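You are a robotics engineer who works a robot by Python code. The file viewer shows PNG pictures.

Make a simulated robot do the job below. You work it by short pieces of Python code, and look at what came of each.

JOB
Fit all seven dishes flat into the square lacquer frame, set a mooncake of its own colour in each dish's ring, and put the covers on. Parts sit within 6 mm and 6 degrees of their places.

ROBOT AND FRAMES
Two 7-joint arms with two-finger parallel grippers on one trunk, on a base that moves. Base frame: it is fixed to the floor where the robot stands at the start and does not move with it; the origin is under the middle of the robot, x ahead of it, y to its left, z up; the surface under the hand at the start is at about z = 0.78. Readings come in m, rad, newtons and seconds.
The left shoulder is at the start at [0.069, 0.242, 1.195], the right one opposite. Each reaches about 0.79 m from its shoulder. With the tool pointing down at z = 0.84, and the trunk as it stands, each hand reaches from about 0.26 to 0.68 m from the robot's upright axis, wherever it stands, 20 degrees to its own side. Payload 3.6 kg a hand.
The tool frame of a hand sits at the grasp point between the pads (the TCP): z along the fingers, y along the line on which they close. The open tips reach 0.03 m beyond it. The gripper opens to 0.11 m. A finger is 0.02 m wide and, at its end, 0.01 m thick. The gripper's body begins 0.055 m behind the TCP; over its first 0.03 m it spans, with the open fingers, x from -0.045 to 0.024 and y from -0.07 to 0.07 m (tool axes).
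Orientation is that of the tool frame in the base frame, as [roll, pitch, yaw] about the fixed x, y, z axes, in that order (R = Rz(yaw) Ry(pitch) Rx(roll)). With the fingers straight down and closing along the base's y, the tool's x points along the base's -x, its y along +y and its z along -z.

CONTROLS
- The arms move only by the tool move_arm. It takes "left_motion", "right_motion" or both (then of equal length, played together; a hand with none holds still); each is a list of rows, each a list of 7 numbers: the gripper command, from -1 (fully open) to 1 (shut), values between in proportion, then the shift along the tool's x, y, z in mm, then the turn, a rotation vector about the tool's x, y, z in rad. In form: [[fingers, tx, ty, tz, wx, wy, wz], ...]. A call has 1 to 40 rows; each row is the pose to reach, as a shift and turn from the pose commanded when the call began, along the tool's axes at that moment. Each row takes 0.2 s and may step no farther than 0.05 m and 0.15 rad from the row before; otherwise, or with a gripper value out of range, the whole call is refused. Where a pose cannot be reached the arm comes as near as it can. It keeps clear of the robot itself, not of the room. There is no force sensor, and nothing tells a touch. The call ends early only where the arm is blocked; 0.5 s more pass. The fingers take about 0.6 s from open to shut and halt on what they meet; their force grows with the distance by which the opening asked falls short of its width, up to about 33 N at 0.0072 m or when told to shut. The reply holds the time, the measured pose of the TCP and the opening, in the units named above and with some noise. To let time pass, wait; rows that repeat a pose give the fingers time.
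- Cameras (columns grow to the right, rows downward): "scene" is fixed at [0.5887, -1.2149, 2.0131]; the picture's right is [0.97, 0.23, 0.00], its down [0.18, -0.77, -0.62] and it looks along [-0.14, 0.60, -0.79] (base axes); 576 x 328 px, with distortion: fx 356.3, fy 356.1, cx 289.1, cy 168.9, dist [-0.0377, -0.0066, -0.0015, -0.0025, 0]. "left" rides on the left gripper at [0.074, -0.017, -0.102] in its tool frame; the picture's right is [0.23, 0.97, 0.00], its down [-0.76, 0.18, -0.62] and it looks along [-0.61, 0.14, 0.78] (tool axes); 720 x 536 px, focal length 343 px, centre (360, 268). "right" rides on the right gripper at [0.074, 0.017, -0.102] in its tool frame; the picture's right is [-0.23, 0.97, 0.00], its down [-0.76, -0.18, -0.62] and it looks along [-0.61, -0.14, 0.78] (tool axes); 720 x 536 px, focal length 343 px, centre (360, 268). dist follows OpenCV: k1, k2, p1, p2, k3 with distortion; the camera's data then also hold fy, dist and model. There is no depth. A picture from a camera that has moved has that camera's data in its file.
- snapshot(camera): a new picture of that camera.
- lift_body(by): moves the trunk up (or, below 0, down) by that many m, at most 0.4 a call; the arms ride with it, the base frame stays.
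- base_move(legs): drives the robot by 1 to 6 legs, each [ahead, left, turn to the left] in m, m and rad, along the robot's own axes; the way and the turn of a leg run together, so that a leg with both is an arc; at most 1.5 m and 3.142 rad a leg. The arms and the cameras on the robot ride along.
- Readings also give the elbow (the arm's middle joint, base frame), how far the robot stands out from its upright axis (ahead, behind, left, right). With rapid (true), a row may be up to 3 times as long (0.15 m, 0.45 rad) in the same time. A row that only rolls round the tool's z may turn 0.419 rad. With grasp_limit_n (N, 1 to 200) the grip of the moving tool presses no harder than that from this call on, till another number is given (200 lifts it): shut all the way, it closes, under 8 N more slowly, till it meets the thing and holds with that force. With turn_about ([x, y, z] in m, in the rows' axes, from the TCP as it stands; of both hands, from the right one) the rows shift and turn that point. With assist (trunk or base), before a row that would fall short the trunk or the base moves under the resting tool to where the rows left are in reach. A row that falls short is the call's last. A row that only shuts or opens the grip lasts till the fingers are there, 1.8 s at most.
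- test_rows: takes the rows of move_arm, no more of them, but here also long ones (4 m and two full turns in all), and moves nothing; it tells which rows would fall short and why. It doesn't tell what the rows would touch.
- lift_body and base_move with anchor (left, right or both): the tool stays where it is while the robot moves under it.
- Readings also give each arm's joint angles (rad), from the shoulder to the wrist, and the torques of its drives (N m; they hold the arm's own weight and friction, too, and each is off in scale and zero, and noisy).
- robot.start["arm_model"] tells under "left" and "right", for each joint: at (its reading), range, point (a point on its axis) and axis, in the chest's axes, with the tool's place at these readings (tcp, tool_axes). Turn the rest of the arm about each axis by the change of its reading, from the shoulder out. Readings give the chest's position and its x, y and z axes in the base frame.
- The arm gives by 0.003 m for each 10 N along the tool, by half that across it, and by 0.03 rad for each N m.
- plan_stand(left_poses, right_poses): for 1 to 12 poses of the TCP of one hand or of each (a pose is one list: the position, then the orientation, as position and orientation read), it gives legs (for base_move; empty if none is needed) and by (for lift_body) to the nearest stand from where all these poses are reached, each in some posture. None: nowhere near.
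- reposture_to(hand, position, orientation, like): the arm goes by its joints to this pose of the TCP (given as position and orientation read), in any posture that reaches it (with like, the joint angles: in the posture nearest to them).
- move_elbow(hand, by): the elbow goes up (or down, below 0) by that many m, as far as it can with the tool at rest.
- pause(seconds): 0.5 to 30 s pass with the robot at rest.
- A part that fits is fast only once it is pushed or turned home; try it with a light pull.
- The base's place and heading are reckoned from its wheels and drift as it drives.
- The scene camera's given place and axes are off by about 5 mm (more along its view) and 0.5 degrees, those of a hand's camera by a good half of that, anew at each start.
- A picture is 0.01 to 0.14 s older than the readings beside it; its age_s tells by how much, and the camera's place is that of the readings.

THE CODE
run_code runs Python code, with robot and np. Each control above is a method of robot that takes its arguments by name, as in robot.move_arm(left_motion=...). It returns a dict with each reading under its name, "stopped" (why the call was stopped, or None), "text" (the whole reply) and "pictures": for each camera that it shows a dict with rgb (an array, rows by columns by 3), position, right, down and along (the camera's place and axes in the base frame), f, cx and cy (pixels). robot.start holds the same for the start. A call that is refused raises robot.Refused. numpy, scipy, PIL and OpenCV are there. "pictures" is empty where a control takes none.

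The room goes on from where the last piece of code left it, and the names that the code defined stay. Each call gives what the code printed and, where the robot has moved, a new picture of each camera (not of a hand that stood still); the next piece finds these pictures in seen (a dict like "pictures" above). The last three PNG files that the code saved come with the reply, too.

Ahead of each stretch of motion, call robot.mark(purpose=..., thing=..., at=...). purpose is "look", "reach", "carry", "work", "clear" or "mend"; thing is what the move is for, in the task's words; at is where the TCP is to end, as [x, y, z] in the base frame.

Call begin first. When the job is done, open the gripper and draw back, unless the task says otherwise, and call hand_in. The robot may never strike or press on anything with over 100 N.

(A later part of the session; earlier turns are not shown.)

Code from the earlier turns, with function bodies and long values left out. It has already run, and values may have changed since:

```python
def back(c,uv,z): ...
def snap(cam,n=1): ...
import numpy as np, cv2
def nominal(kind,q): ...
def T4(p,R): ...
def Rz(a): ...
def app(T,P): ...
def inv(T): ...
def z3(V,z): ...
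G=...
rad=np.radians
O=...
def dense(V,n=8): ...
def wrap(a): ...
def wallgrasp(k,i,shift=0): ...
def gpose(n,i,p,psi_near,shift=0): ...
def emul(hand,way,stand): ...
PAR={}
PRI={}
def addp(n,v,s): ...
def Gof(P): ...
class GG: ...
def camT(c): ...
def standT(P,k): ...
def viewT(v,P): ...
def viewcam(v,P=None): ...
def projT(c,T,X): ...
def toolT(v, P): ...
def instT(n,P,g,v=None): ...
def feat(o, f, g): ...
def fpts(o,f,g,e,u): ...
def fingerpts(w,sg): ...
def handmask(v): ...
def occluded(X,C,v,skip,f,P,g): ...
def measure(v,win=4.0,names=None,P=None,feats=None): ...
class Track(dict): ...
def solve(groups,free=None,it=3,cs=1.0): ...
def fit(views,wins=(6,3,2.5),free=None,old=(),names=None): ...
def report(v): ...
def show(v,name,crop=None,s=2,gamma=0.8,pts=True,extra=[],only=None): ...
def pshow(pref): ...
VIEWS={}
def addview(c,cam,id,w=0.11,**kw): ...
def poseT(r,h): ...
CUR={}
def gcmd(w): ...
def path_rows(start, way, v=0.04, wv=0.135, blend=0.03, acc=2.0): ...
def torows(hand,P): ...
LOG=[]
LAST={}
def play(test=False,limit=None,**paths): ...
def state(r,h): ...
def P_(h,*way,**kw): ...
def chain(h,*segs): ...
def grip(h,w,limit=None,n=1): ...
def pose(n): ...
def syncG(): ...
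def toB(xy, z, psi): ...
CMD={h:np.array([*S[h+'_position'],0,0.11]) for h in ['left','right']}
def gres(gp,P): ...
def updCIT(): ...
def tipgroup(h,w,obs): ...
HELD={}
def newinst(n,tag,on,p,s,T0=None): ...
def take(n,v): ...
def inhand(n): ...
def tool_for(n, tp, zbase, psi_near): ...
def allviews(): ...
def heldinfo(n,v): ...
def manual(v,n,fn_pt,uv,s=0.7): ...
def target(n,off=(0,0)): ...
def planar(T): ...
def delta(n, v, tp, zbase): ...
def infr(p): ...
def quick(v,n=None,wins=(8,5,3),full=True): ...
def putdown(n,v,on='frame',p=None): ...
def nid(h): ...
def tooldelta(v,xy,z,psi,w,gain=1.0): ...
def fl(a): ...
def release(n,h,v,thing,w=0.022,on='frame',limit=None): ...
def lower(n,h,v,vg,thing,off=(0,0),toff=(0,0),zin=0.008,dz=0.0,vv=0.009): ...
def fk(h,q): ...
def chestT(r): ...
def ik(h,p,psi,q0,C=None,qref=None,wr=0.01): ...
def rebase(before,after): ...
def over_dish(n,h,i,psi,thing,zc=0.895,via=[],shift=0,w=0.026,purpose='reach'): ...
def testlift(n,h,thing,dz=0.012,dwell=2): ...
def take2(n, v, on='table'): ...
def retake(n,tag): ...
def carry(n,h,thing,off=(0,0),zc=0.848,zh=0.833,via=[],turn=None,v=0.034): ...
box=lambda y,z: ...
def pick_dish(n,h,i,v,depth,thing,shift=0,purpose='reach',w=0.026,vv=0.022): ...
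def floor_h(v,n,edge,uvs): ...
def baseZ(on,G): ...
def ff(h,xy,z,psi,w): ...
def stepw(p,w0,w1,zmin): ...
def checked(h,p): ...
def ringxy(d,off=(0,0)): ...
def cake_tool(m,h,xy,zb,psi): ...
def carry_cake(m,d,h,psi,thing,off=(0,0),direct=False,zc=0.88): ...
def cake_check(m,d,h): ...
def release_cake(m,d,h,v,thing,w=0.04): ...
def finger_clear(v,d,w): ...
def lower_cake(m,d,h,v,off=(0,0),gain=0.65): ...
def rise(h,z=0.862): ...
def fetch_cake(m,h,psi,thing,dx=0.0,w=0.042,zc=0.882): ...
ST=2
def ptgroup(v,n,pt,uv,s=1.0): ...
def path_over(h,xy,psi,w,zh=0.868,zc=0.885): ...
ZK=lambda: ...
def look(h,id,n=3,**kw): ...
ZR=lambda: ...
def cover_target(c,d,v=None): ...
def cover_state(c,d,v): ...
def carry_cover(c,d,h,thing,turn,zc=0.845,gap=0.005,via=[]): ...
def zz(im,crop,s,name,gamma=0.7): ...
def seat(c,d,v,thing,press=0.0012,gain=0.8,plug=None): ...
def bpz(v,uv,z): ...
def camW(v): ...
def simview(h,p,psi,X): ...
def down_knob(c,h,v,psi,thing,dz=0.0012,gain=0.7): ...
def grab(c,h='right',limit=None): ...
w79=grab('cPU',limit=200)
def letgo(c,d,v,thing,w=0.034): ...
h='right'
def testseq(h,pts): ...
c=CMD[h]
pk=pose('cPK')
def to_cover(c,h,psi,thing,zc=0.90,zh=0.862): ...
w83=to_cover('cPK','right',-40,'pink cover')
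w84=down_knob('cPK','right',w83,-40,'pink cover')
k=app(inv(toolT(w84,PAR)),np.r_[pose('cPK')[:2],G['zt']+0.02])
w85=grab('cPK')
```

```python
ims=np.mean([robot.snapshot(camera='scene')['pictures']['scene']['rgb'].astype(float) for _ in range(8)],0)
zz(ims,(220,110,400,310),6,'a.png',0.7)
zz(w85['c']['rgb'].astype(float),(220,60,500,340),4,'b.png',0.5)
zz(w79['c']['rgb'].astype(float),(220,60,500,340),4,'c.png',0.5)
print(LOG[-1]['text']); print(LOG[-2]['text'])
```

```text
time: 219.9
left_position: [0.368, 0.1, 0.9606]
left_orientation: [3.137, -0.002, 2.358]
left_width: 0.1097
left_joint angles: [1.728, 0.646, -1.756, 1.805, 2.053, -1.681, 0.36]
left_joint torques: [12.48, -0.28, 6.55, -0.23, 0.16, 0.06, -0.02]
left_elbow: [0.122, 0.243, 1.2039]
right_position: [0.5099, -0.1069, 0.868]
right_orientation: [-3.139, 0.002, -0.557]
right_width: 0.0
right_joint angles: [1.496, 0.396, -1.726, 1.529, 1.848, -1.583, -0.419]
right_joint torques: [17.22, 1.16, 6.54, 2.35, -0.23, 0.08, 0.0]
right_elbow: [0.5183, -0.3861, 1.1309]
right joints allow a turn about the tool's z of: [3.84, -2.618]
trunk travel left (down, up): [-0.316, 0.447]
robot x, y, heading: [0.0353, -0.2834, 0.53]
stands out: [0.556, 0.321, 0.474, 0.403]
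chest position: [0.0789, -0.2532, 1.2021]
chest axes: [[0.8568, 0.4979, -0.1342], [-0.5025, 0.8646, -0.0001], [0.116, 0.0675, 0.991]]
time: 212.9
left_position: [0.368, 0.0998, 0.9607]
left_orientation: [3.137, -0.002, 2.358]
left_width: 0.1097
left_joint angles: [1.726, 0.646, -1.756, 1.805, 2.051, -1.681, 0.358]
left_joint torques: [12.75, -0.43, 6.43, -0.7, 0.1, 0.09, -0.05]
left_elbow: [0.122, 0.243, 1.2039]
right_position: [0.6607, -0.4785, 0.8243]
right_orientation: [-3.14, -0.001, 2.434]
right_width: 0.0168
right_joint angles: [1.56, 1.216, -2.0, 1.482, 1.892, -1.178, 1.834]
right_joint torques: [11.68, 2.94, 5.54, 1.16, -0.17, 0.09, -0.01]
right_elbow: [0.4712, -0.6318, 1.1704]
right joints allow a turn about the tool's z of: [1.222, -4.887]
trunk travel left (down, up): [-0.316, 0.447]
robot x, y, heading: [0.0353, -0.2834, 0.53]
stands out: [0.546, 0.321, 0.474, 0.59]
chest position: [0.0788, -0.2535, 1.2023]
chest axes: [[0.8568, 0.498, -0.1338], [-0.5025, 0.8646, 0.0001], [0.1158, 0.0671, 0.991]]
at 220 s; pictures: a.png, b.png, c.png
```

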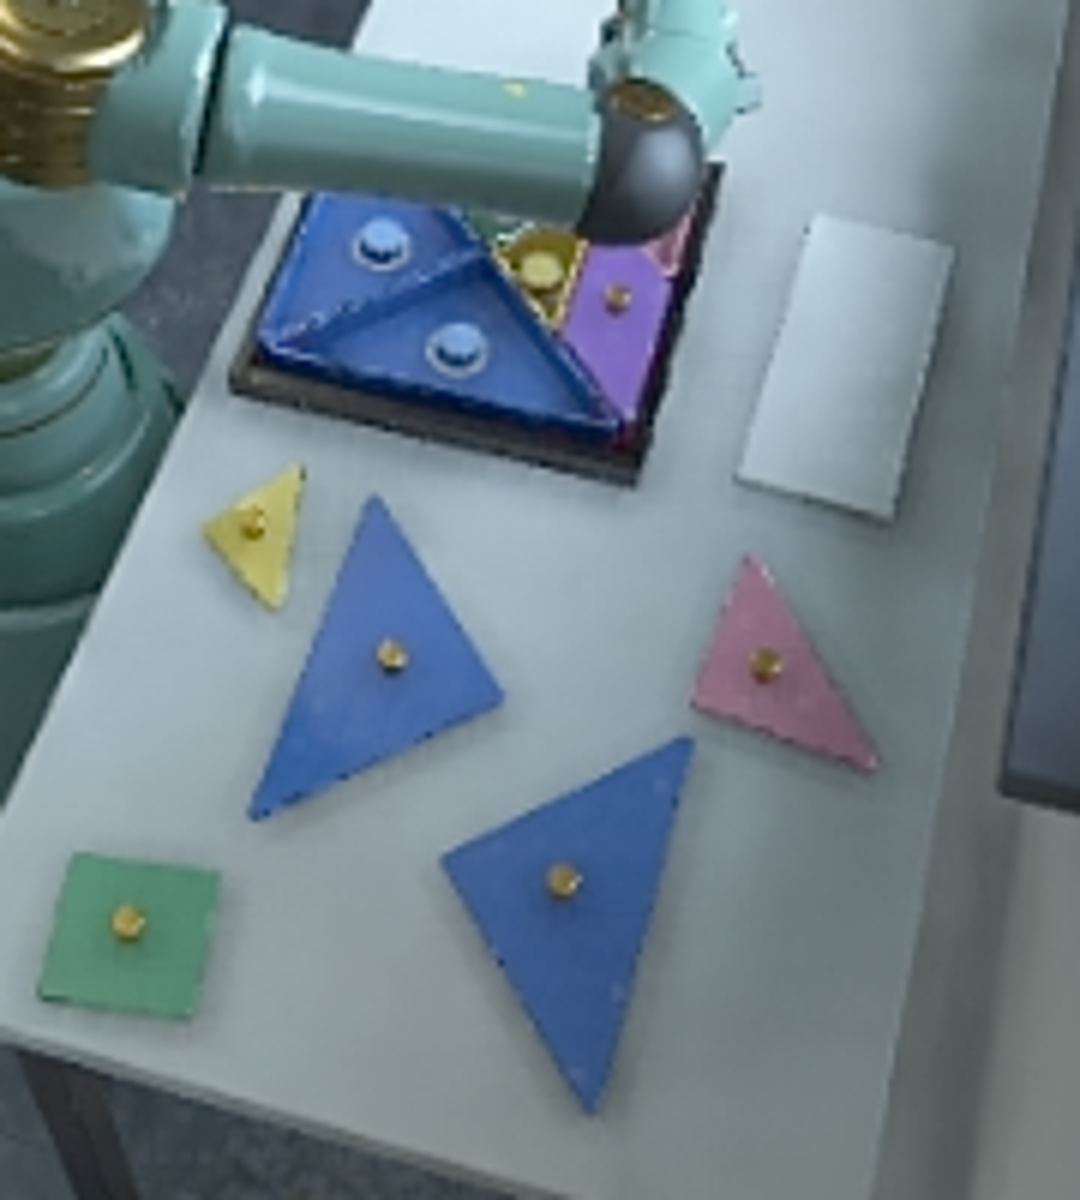

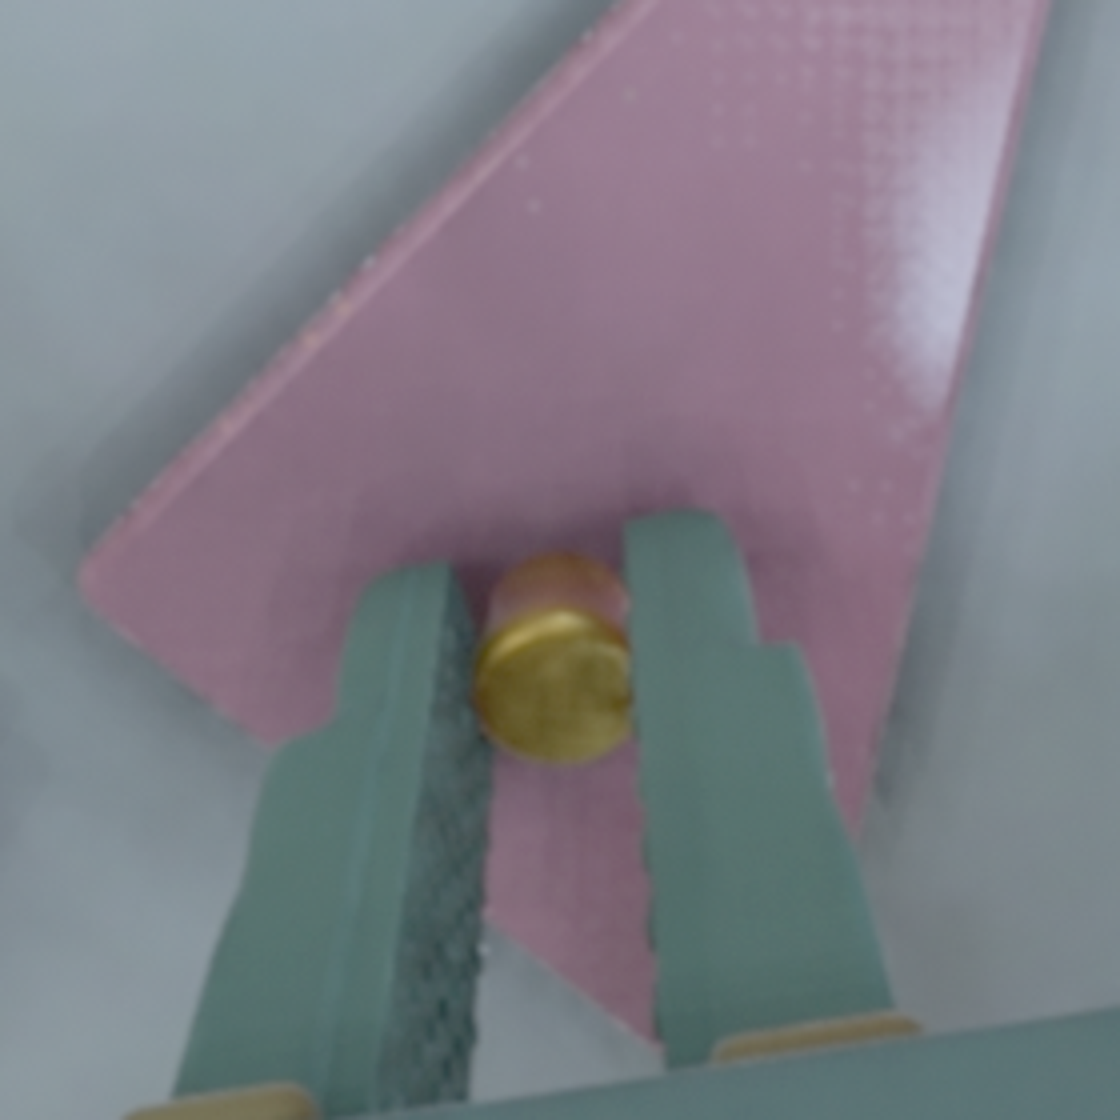

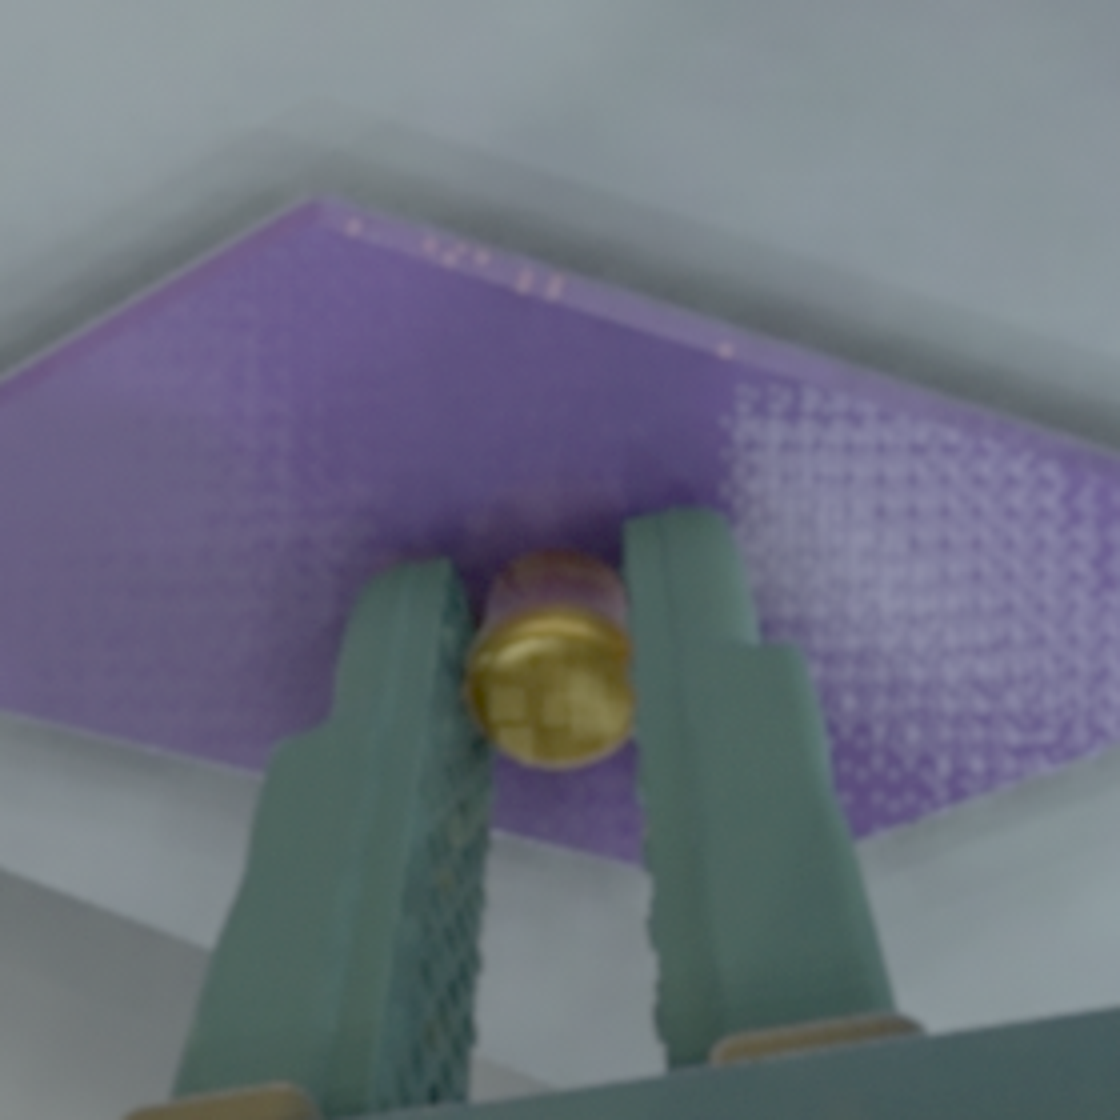

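```python
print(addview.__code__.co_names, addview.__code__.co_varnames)
sc=[x for x in allviews() if x.get('cam')=='scene']; print([(x['id']) for x in sc])
HELD.pop('right',None)
p0=planar(instT('cPK@gR94',PAR,Gof(PAR))); print('was',p0,np.degrees(p0[2]))
cs=snap('scene',8)
x=addview(cs,'scene','S95'); print(x.keys(), x.get('st'))
def bps(x,uv,z):
    c=viewcam(x); return back(c,uv,z)
uv=np.array([[750,553],[692,706],[882,770]])/6+[220,110]-0.5
print([bps(x,u,G['zt']+0.007).round(4) for u in uv], bps(x,np.array([765,660])/6+[220,110]-0.5,G['zt']+0.027).round(4))
print(app(T4([*p0[:2],0],Rz(p0[2])),z3(nominal('M' if False else O['cPK']['k'],G['q']),0)).round(4))
print('B2 knob',bps(x,np.array([563,878])/6+[220,110]-0.5,G['zt']+0.027).round(4),pose('cB2'))
```

```text
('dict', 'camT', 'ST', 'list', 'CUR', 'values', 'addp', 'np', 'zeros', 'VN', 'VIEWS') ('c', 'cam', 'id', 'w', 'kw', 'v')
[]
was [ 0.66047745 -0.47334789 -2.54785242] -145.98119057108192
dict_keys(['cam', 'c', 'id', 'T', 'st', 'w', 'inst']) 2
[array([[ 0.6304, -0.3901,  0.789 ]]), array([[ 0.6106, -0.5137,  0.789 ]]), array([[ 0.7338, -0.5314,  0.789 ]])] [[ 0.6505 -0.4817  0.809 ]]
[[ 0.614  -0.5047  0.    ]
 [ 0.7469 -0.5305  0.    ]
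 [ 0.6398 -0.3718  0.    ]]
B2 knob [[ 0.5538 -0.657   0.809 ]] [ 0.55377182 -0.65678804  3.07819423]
at 220 s; pictures: none, as the robot has not moved
```

```python
VIEWS.pop('S95',None) if isinstance(VIEWS,dict) else VIEWS.remove(x)
newinst('cPK','d95','table',np.array([0.651,-0.481,rad(-143)]),np.array([.004,.004,.05]))
h='right'; psi=142
e=ff(h,pose('cPK')[:2],0.862,rad(psi),0.034); R=rise(h,0.886); s=R[-1]
up=s.copy(); up[2]=0.90; ov=e.copy(); ov[2]=0.89
p=np.r_[R,path_rows(s,[up,ov,e],blend=0.025,acc=1.6)]; p=stepw(p,0,0.034,0.88); checked(h,p)
testseq(h,[e,ff(h,pose('cPK')[:2],0.822,rad(psi),0),ff(h,pose('cPK')[:2],0.9,rad(psi),0),ff(h,pose('PK')[:2],0.9,rad(psi-174.5),0),ff(h,pose('PK')[:2],0.858,rad(psi-174.5),0)])
robot.mark(purpose='mend',thing='pink cover',at=fl(e-[0,0,0.04,0,0])); play(right=p)
w87=look(h,nid(h)); quick(w87,'cPK',wins=(14,8,5,3)); print(pose('cPK'),np.degrees(pose('cPK')[2]))
show(w87,'b.png',None,2,0.5)
```

```text
18 every row is in reach
right t=224.0 cmd [ 0.6534 -0.4845  0.8622] 141.9 err mm [-1.1  1.3 -2. ] mrad [ 5. -4. -1.] w 0.0343 q [ 1.38  1.32 -1.65  1.6   1.87 -1.39 -1.26] elb [ 0.45 -0.66  1.16]
R95 cB1.covB:14(0.4) cB2.covT:20(0.2) cB2.covB:12(0.2) cPK@d95.covT:28(0.1) cPK@d95.covB:16(0.1) cPK@d95.knobT:7(0.4) cPK@d95.knobB:5(0.2)
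vn [ 0.6 -0.1  0.8  0.6  0.2 -0.8]
[ 0.65204572 -0.48108422 -2.51898178] -144.3270247076187
at 224 s; pictures: scene, right, b.png
```

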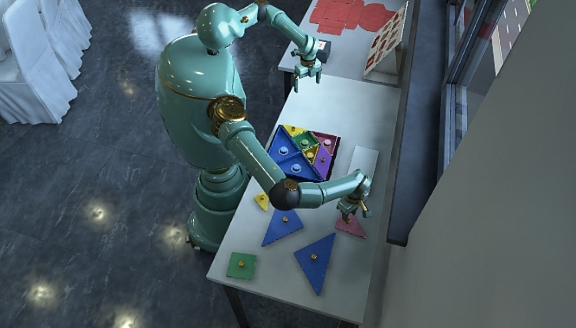

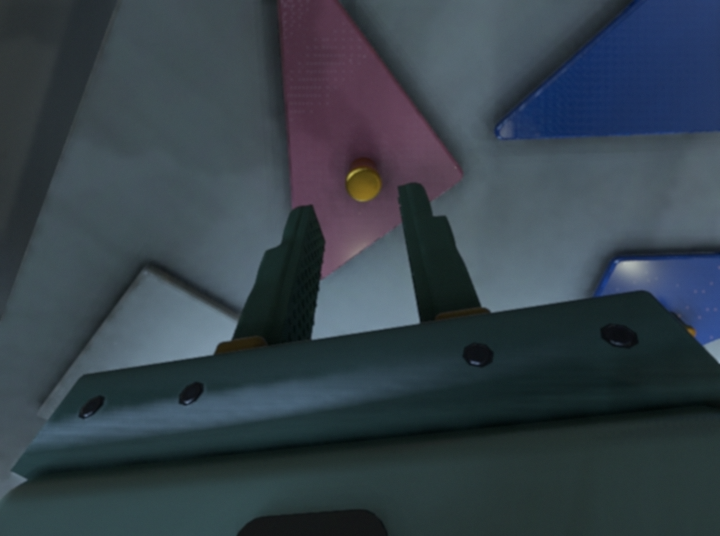

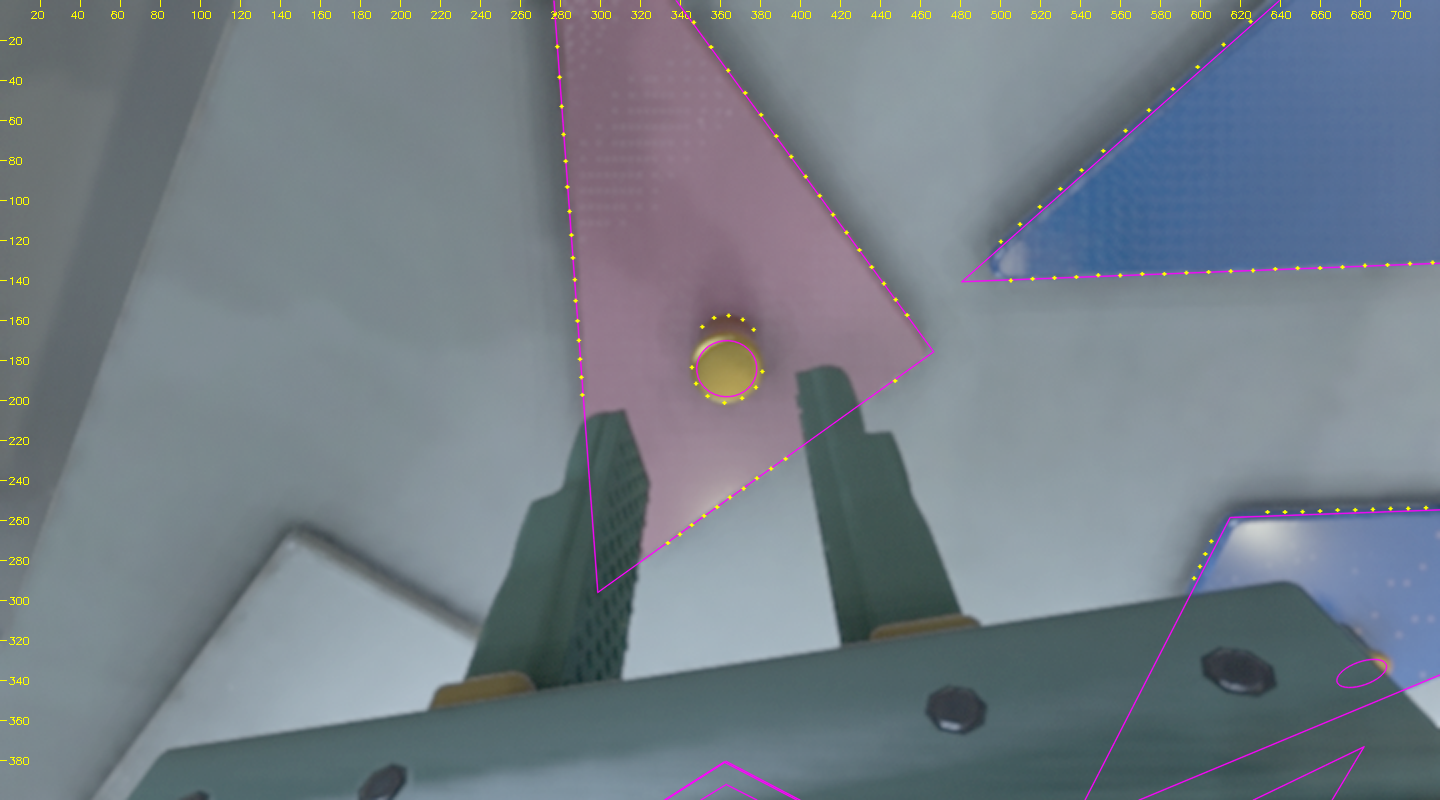

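```python
def down_knob(c,h,v,psi,thing,dz=0.0,gain=0.8,purpose='reach'):
    e=tooldelta(v,pose(c)[:2],ZK()+dz,rad(psi),0.034,gain); c0=CMD[h].copy(); e[3]=c0[3]; a=e.copy(); a[2]=c0[2]
    rows=[np.r_[(c0+(a-c0)*g)[:2],c0[2]+(e[2]-c0[2])*f,(c0+(a-c0)*g)[3:]] for f,g in ((0.12,0.5),(0.38,0.9),(0.68,1),(0.9,1),(1,1))]
    robot.mark(purpose=purpose,thing=thing,at=fl(e)); r=play(**{h:np.array(rows)})
    x=look(h,nid(h)); quick(x,c); T=toolT(x,PAR); k=app(inv(T),np.r_[pose(c)[:2],G['zt']+0.02]); print('knob in tool mm',(k*1000).round(1),'tip z over table',round((app(T,[0,0,0.03])[2]-G['zt'])*1000,1))
    assert abs(k[0])<0.004 and abs(k[1])<0.003
    return x
def lift_cover(c,d,h,thing,zc=0.862):
    c0=CMD[h].copy(); dz=zc-G['zt']
    rows=np.array([c0+[0,0,dz*f,0,0] for f in (0,0.025,0.1,0.26,0.5,0.74,0.92,1.0)])
    robot.mark(purpose='carry',thing=thing,at=fl(ff(h,pose(d)[:2],ZR()+0.037,c0[3],0))); r=play(**{h:rows})
    if r[h+'_width']<0.008: raise RuntimeError('lost')
    i=nid(h); retake(c,i); x=look(h,i); quick(x,c,full=False); print('slip',(PAR['o.'+CUR[c]]*1000).round(1)); return x
w88=down_knob('cPK','right',w87,142,'pink cover',dz=-0.0003,purpose='mend')
w89=grab('cPK',limit=200)
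w90=lift_cover('cPK','PK','right','pink cover')
zz(w89['c']['rgb'].astype(float),(220,60,500,340),4,'a.png',0.5)
zz(w90['c']['rgb'].astype(float),(220,60,500,340),4,'b.png',0.5)
```

```text
tool shift [  0.7  -3.  -39.5] -0.07 servo part [ 0.9 -4.3  0.4 -1.4]
right t=225.3 cmd [ 0.6541 -0.4875  0.8227] 141.9 err mm [-0.9  1.6 -0.3] mrad [ 4. -3.  0.] w 0.0343 q [ 1.34  1.27 -1.72  1.52  1.83 -1.25 -1.33] elb [ 0.46 -0.65  1.15]
R96 cB2.covT:14(0.2) cB2.covB:13(0.2) cPK@d95.covT:24(0.1) cPK@d95.covB:17(0.3) cPK@d95.knobT:7(0.5) cPK@d95.knobB:5(0.2)
vn [ 0.3  0.6  0.2 -0.2  0.1  0.7]
knob in tool mm [ 0.3  1.3 19.9] tip z over table 10.0
right t=225.9 cmd [ 0.6541 -0.4875  0.8227] 141.9 err mm [-0.2  2.8  0.2] mrad [ 4. -3.  0.] w 0.0168 q [ 1.34  1.27 -1.72  1.52  1.83 -1.25 -1.32] elb [ 0.46 -0.65  1.15]
R97 cB2.covT:14(0.3) cB2.covB:13(0.2) cPK@gR97.covT:19(0.2) cPK@gR97.covB:17(0.2) cPK@gR97.knobB:3(0.5)
vn [-0.3  0.5  1.  -0.6 -0.6  0.7]
in hand [0.0007 0.0004 0.0405]
width 0.0168
right t=228.0 cmd [ 0.6541 -0.4875  0.9027] 141.9 err mm [-0.5  1.2 -0.7] mrad [ 4. -3. -1.] w 0.0168 q [ 1.47  1.37 -1.64  1.65  1.95 -1.52 -1.22] elb [ 0.44 -0.67  1.18]
R98 cB1.covB:28(0.1) cB1.knobB:4(0.2) cB2.covT:26(0.2) cB2.covB:13(0.1) cPK@hR98.covT:19(0.2) cPK@hR98.covB:17(0.1) cPK@hR98.knobB:3(0.1)
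vn [ 0.1 -0.1  0.2  0.2 -0.  -0.6]
slip [-0.  -0.2  0.  -1.3  0.  -0.9]
at 228 s; pictures: scene, right, a.png, b.png
```

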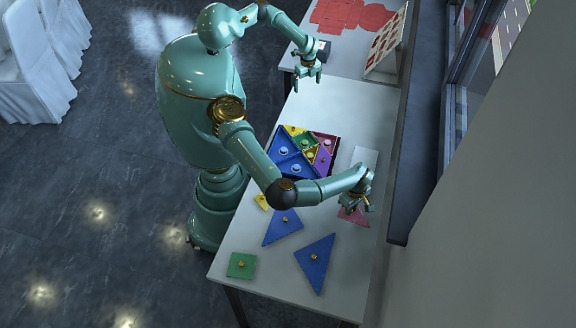

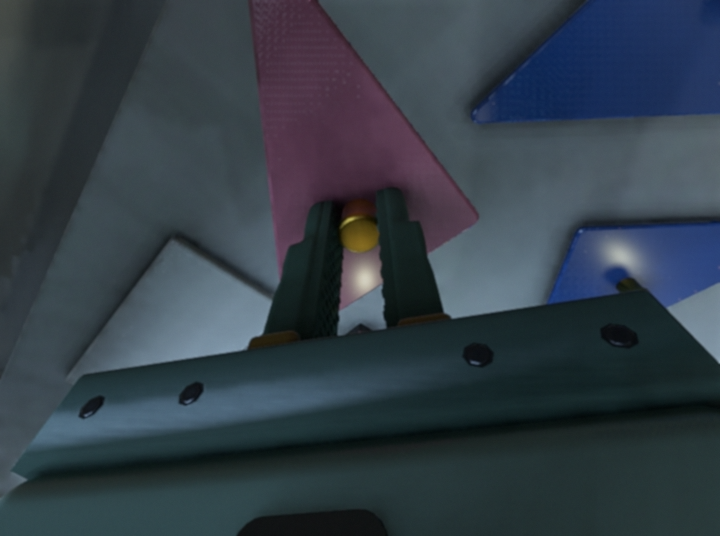

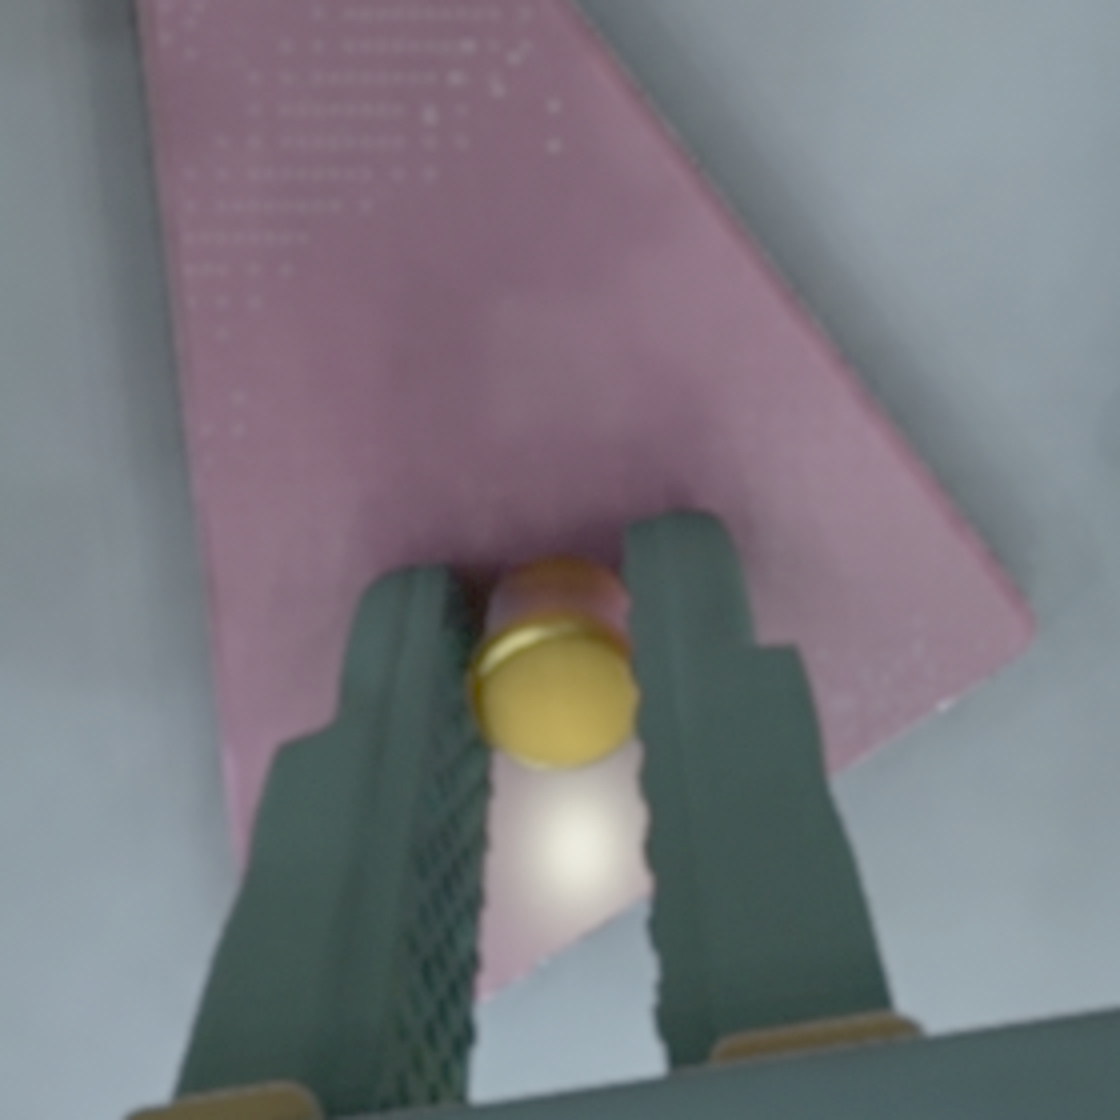

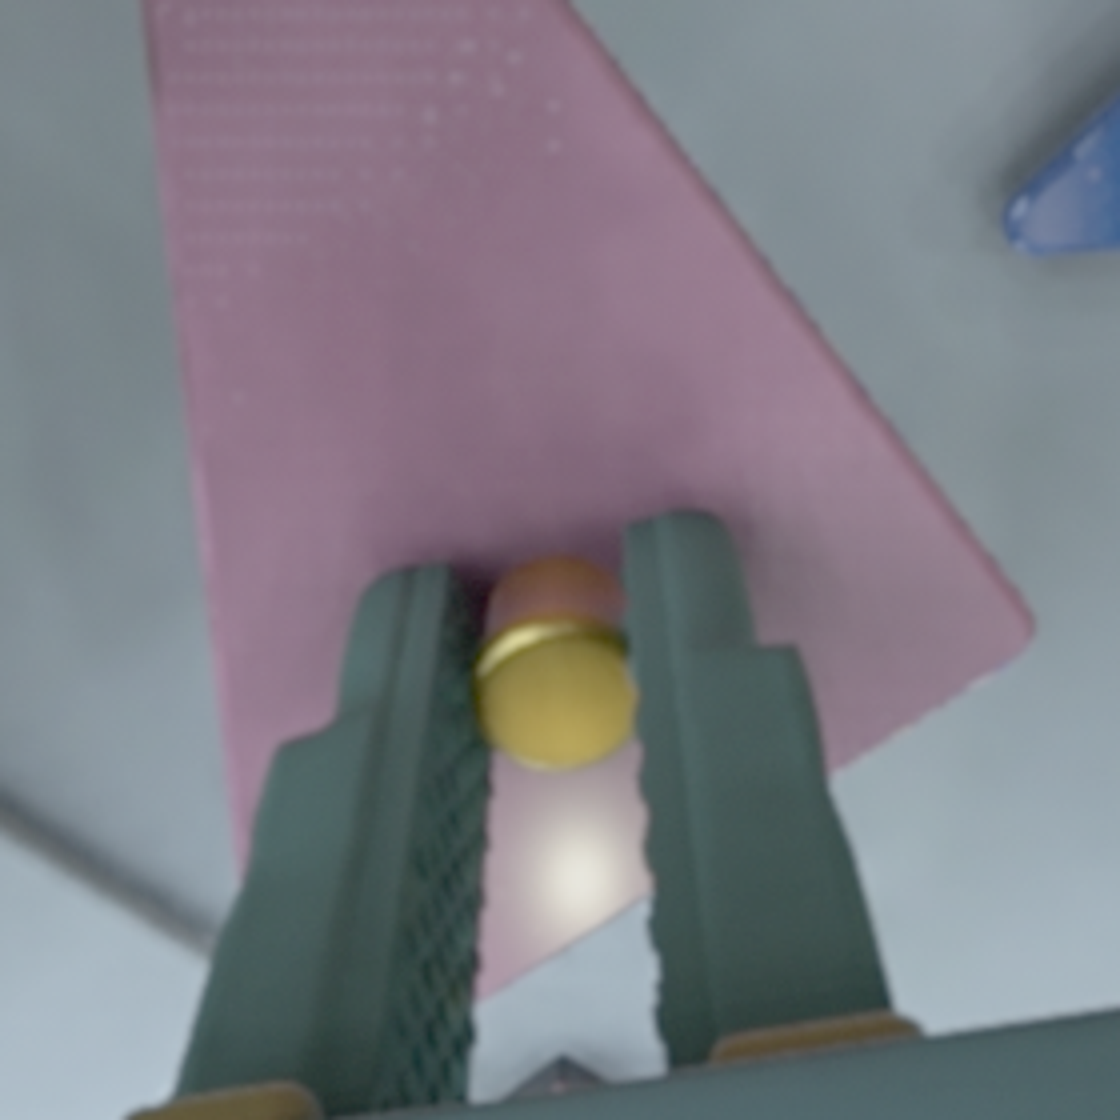

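```python
def carry2(c,d,h,thing,turn,gap=0.004,via=[]):
    syncG(); c0=CMD[h].copy(); sy=PAR['st%d'%ST][2]
    b,zb,pb=tool_for(c,cover_target(c,d),ZR()+gap,c0[3]+sy+rad(turn)); e=ff(h,b,zb,pb,0); e[3]=c0[3]+rad(turn)+wrap(e[3]-c0[3]-rad(turn)); ov=e.copy(); ov[2]=c0[2]
    p=checked(h,np.r_[path_rows(c0,[*via,ov,e+[0,0,0.003,0,0]],v=0.036,blend=0.016,acc=2.5),[e]]); print(len(p),'rows')
    robot.mark(purpose='carry',thing=thing,at=fl(e-[0,0,gap+0.003,0,0])); r=play(**{h:p})
    if r[h+'_width']<0.008: raise RuntimeError('lost')
    i=nid(h); retake(c,i); x=look(h,i); quick(x,c,wins=(5,3,2.5)); cover_state(c,d,x); return x
w91=carry2('cPK','PK','right','pink cover',-173)
show(w91,'b.png',(160,0,600,380),3,0.5)
```

```text
27 rows
right t=234.4 cmd [ 0.5112 -0.1084  0.8678] -31.1 err mm [-2.2  0.8  0.1] mrad [5. 4. 5.] w 0.0168 q [ 1.64  0.36 -1.95  1.53  1.92 -1.38  2.64] elb [ 0.52 -0.38  1.17]
R99 frame.fiT:15(0.5) frame.foT:18(0.5) B1@pL5.rim:5(0.6) B2@pL25.rim:28(1.2) B2@pL25.ring:12(0.5) GR@pL10.rim:28(0.7) GR@pL10.ring:11(0.3) YR@pR32.rim:43(0.1) YR@pR32.ring:7(0.4) cB1.covB:2(1.1) cPK@hR99.covT:19(0.5) cPK@hR99.covB:17(0.4) cPK@hR99.knobB:3(1.2) cPU@pR90.covT:3(0.7) cPU@pR90.covB:17(0.9) cPU@pR90.knobB:3(1.0) mBb@pR72.cakeT:6(0.6) mBb@pR72.cakeB:11(1.4) mYb@pR64.cakeT:13(0.7) mYb@pR64.cakeB:4(0.7) mGR@pR68.cakeT:13(0.3) mGR@pR68.cakeB:6(0.7)
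vn [-0.3  0.1 -0.2 -0.8 -0.4  0.9]
cPK off dish mm [-0.6  1.8] deg 0.29 underside above rim at corners [7.3 7.7 6.1] slip [ 0.1  1.4  2.  -0.4  1.8 -1.7]
at 234 s; pictures: scene, right, b.png
```

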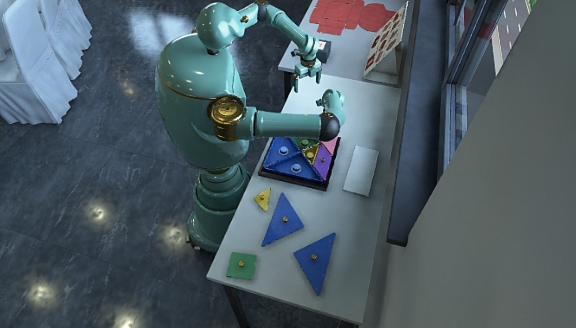

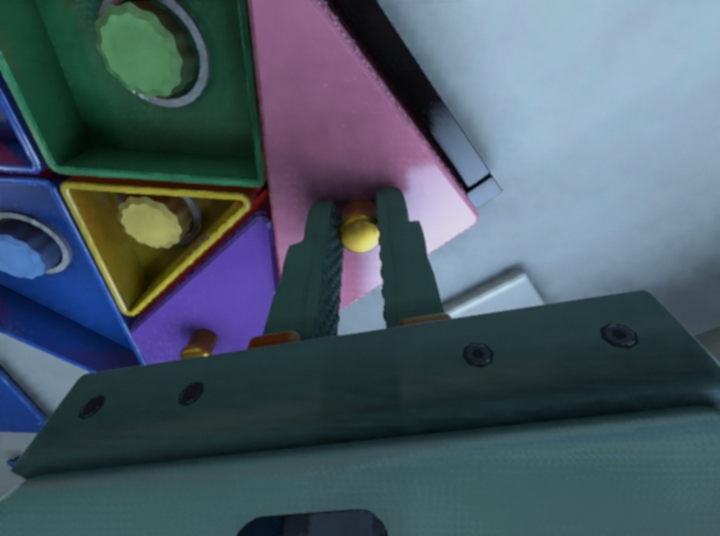

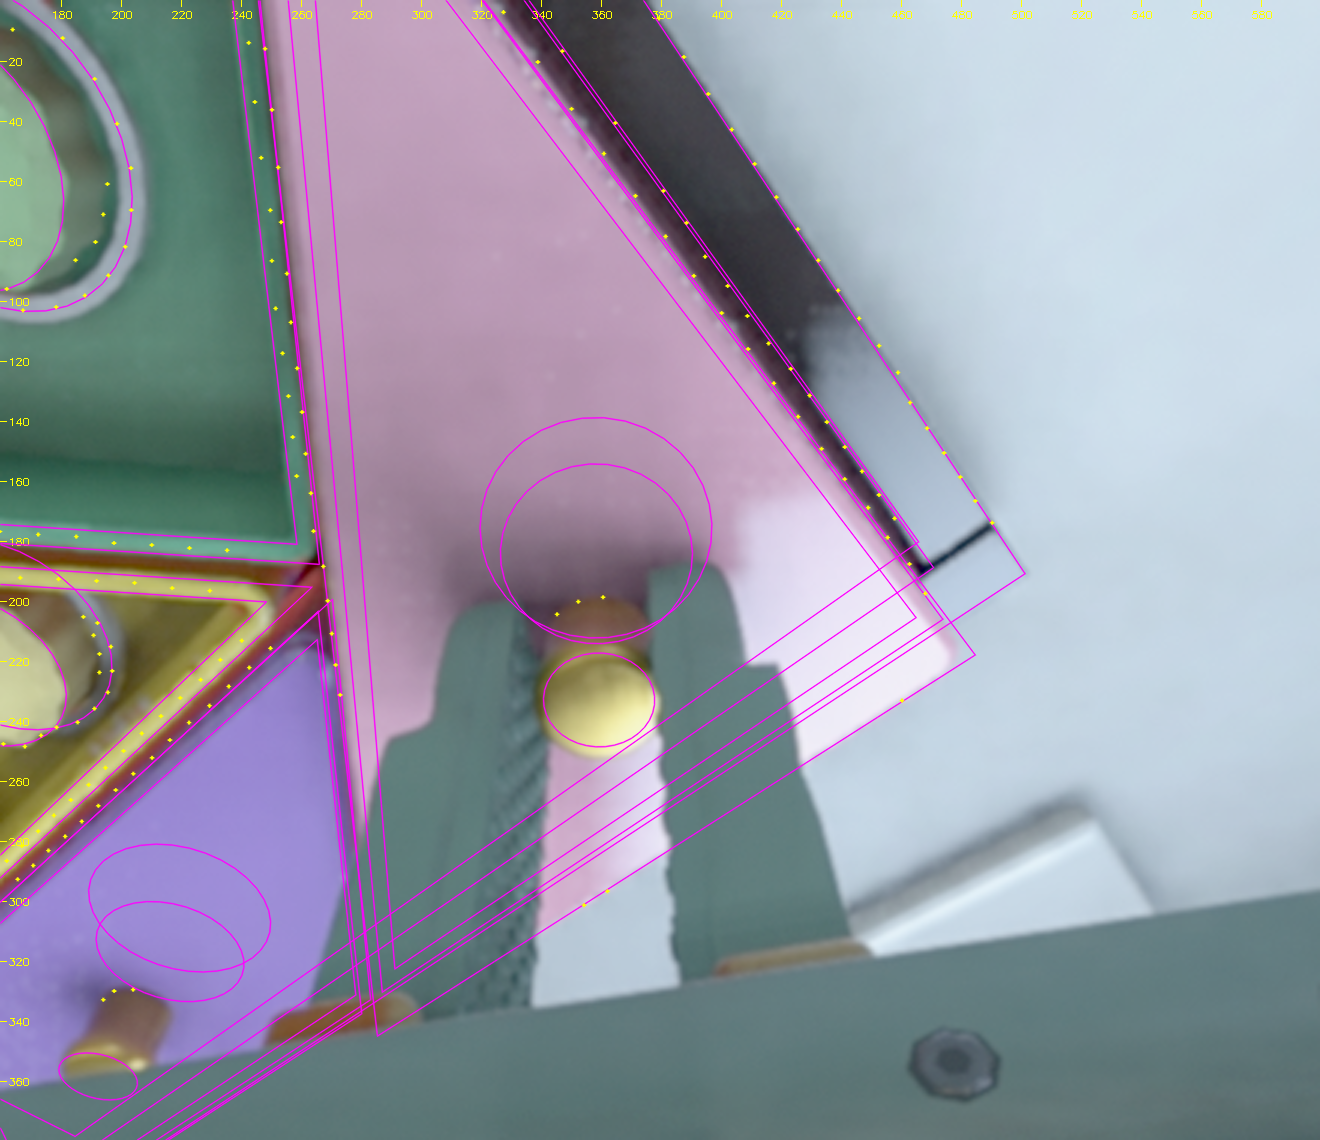

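```python
def noslip(c,d,v):
    k='o.'+CUR[c]; PAR[k][:]=0; PRI[k]=(np.zeros(6),np.full(6,1e-4)); return cover_state(c,d,v)
print(PRI['o.'+CUR['cPK']])
noslip('cPK','PK',w91)
a=w90['c']['rgb'].astype(float); b=w91['c']['rgb'].astype(float)
t=np.concatenate([np.concatenate([im[190:250,440:500],im[270:330,330:390],im[190:250,330:390],im[0:60,300:360]],1) for im in (a,b)],0)
zz(t,(0,0,240,120),6,'a.png',0.5)
show(w91,'b.png',(160,0,600,380),3,0.5)
```

```text
(array([0., 0., 0., 0., 0., 0.]), array([0.001, 0.001, 0.001, 0.006, 0.006, 0.008]))
cPK off dish mm [0.3 0.7] deg 0.38 underside above rim at corners [5.4 5.7 4. ] slip [0. 0. 0. 0. 0. 0.]
at 234 s; pictures: a.png, b.png
```

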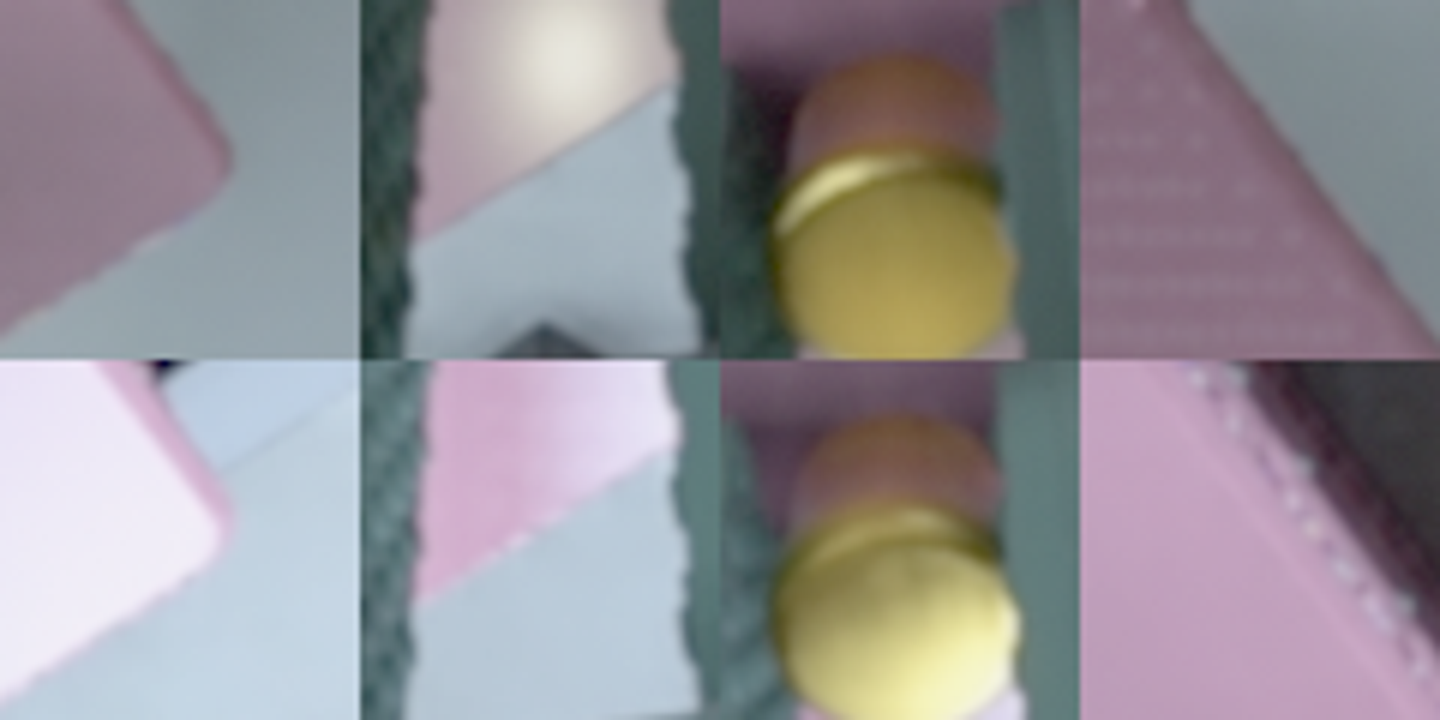

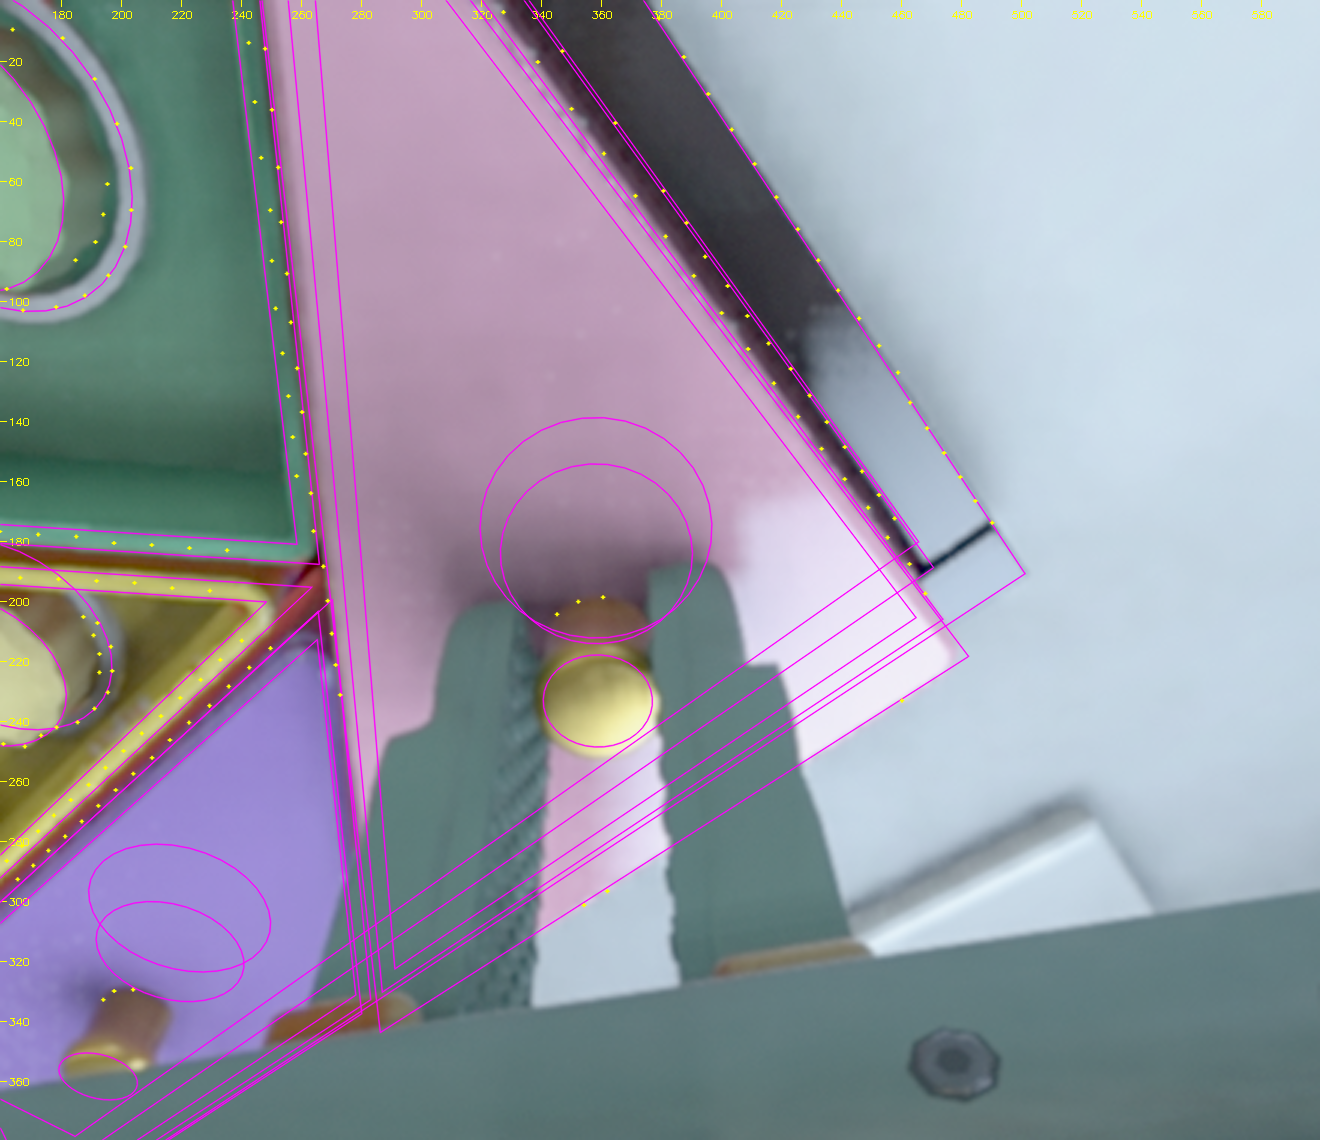

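```python
print(type(w91['gr']), w91['gr'][0].keys() if isinstance(w91['gr'],list) and isinstance(w91['gr'][0],dict) else w91['gr'][0])
def look_held(c,d,h):
    i=nid(h); retake(c,i); k='o.'+CUR[c]; PRI[k]=(np.zeros(6),np.full(6,1e-4)); x=look(h,i); x['inst']=[n for n in x['inst'] if n!=d and n!=CUR.get(d)]
    quick(x,None,wins=(5,3,2.5),full=False); cover_state(c,d,x); return x
def seat(c,d,v,thing,press=0.0012,gain=0.75):
    h=v['cam']; e=delta(c,v,cover_target(c,d),ZR()-G['plug']-press); c0=CMD[h].copy()
    e[:2]=c0[:2]+(e[:2]-c0[:2])*gain; e[3]=c0[3]+(e[3]-c0[3])*gain
    a=e.copy(); a[2]=c0[2]
    rows=[a+[0,0,(e[2]-a[2])*f,0,0] for f in (0.05,0.25,0.55,0.85,1.0)]
    robot.mark(purpose='carry',thing=thing,at=fl(e)); r0=LAST['r']; r=play(**{h:np.array(rows)})
    print('sank mm',round((r0[h+'_position'][2]-r[h+'_position'][2])*1000,1),'torque change',(np.array(r[h+'_joint torques'])-r0[h+'_joint torques']).round(1))
    return look_held(c,d,h)
w92=seat('cPK','PK',w91,'pink cover')
show(w92,'b.png',(160,0,600,380),3,0.5)
im=np.mean([robot.snapshot(camera='left')['pictures']['left']['rgb'].astype(float) for _ in range(4)],0)
zz(im,(180,220,340,330),8,'a.png',0.7)
```

```text
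<class 'list'> dict_keys(['v', 'n', 'f', 'e', 'u', 'obs', 'nn', 'sg', 'sc', 'use'])
shift mm [-0.3 -0.7 -8.8] turn deg -0.38
right t=235.6 cmd [ 0.5109 -0.109   0.8591] -31.4 err mm [-0.7  1.3  0. ] mrad [-2.  1.  1.] w 0.0168 q [ 1.63  0.35 -1.95  1.51  1.91 -1.37  2.65] elb [ 0.52 -0.37  1.17]
sank mm 8.8 torque change [-0.1  0.  -0.3 -0.2  0.1 -0.1  0. ]
R100 frame.fiT:17(0.6) frame.foT:18(0.4) B1@pL5.rim:2(0.9) B2@pL25.rim:18(0.5) B2@pL25.ring:11(0.3) GR@pL10.rim:27(0.4) GR@pL10.ring:12(0.4) YR@pR32.rim:43(0.2) YR@pR32.ring:7(0.2) cPK@hR100.covT:19(0.4) cPK@hR100.covB:3(2.3) cPK@hR100.knobB:3(0.3) cPU@pR90.covB:16(1.0) cPU@pR90.knobB:2(0.6) mBb@pR72.cakeT:5(0.7) mBb@pR72.cakeB:11(1.7) mYb@pR64.cakeT:13(0.7) mYb@pR64.cakeB:4(0.8) mGR@pR68.cakeT:12(0.7) mGR@pR68.cakeB:6(0.8)
vn [-0.3  1.3 -1.2 -1.5  0.3 -0.7]
cPK off dish mm [-0.2  0.1] deg -0.10 underside above rim at corners [-3.5 -3.5 -3.8] slip [0. 0. 0. 0. 0. 0.]
at 236 s; pictures: scene, right, b.png, a.png
```

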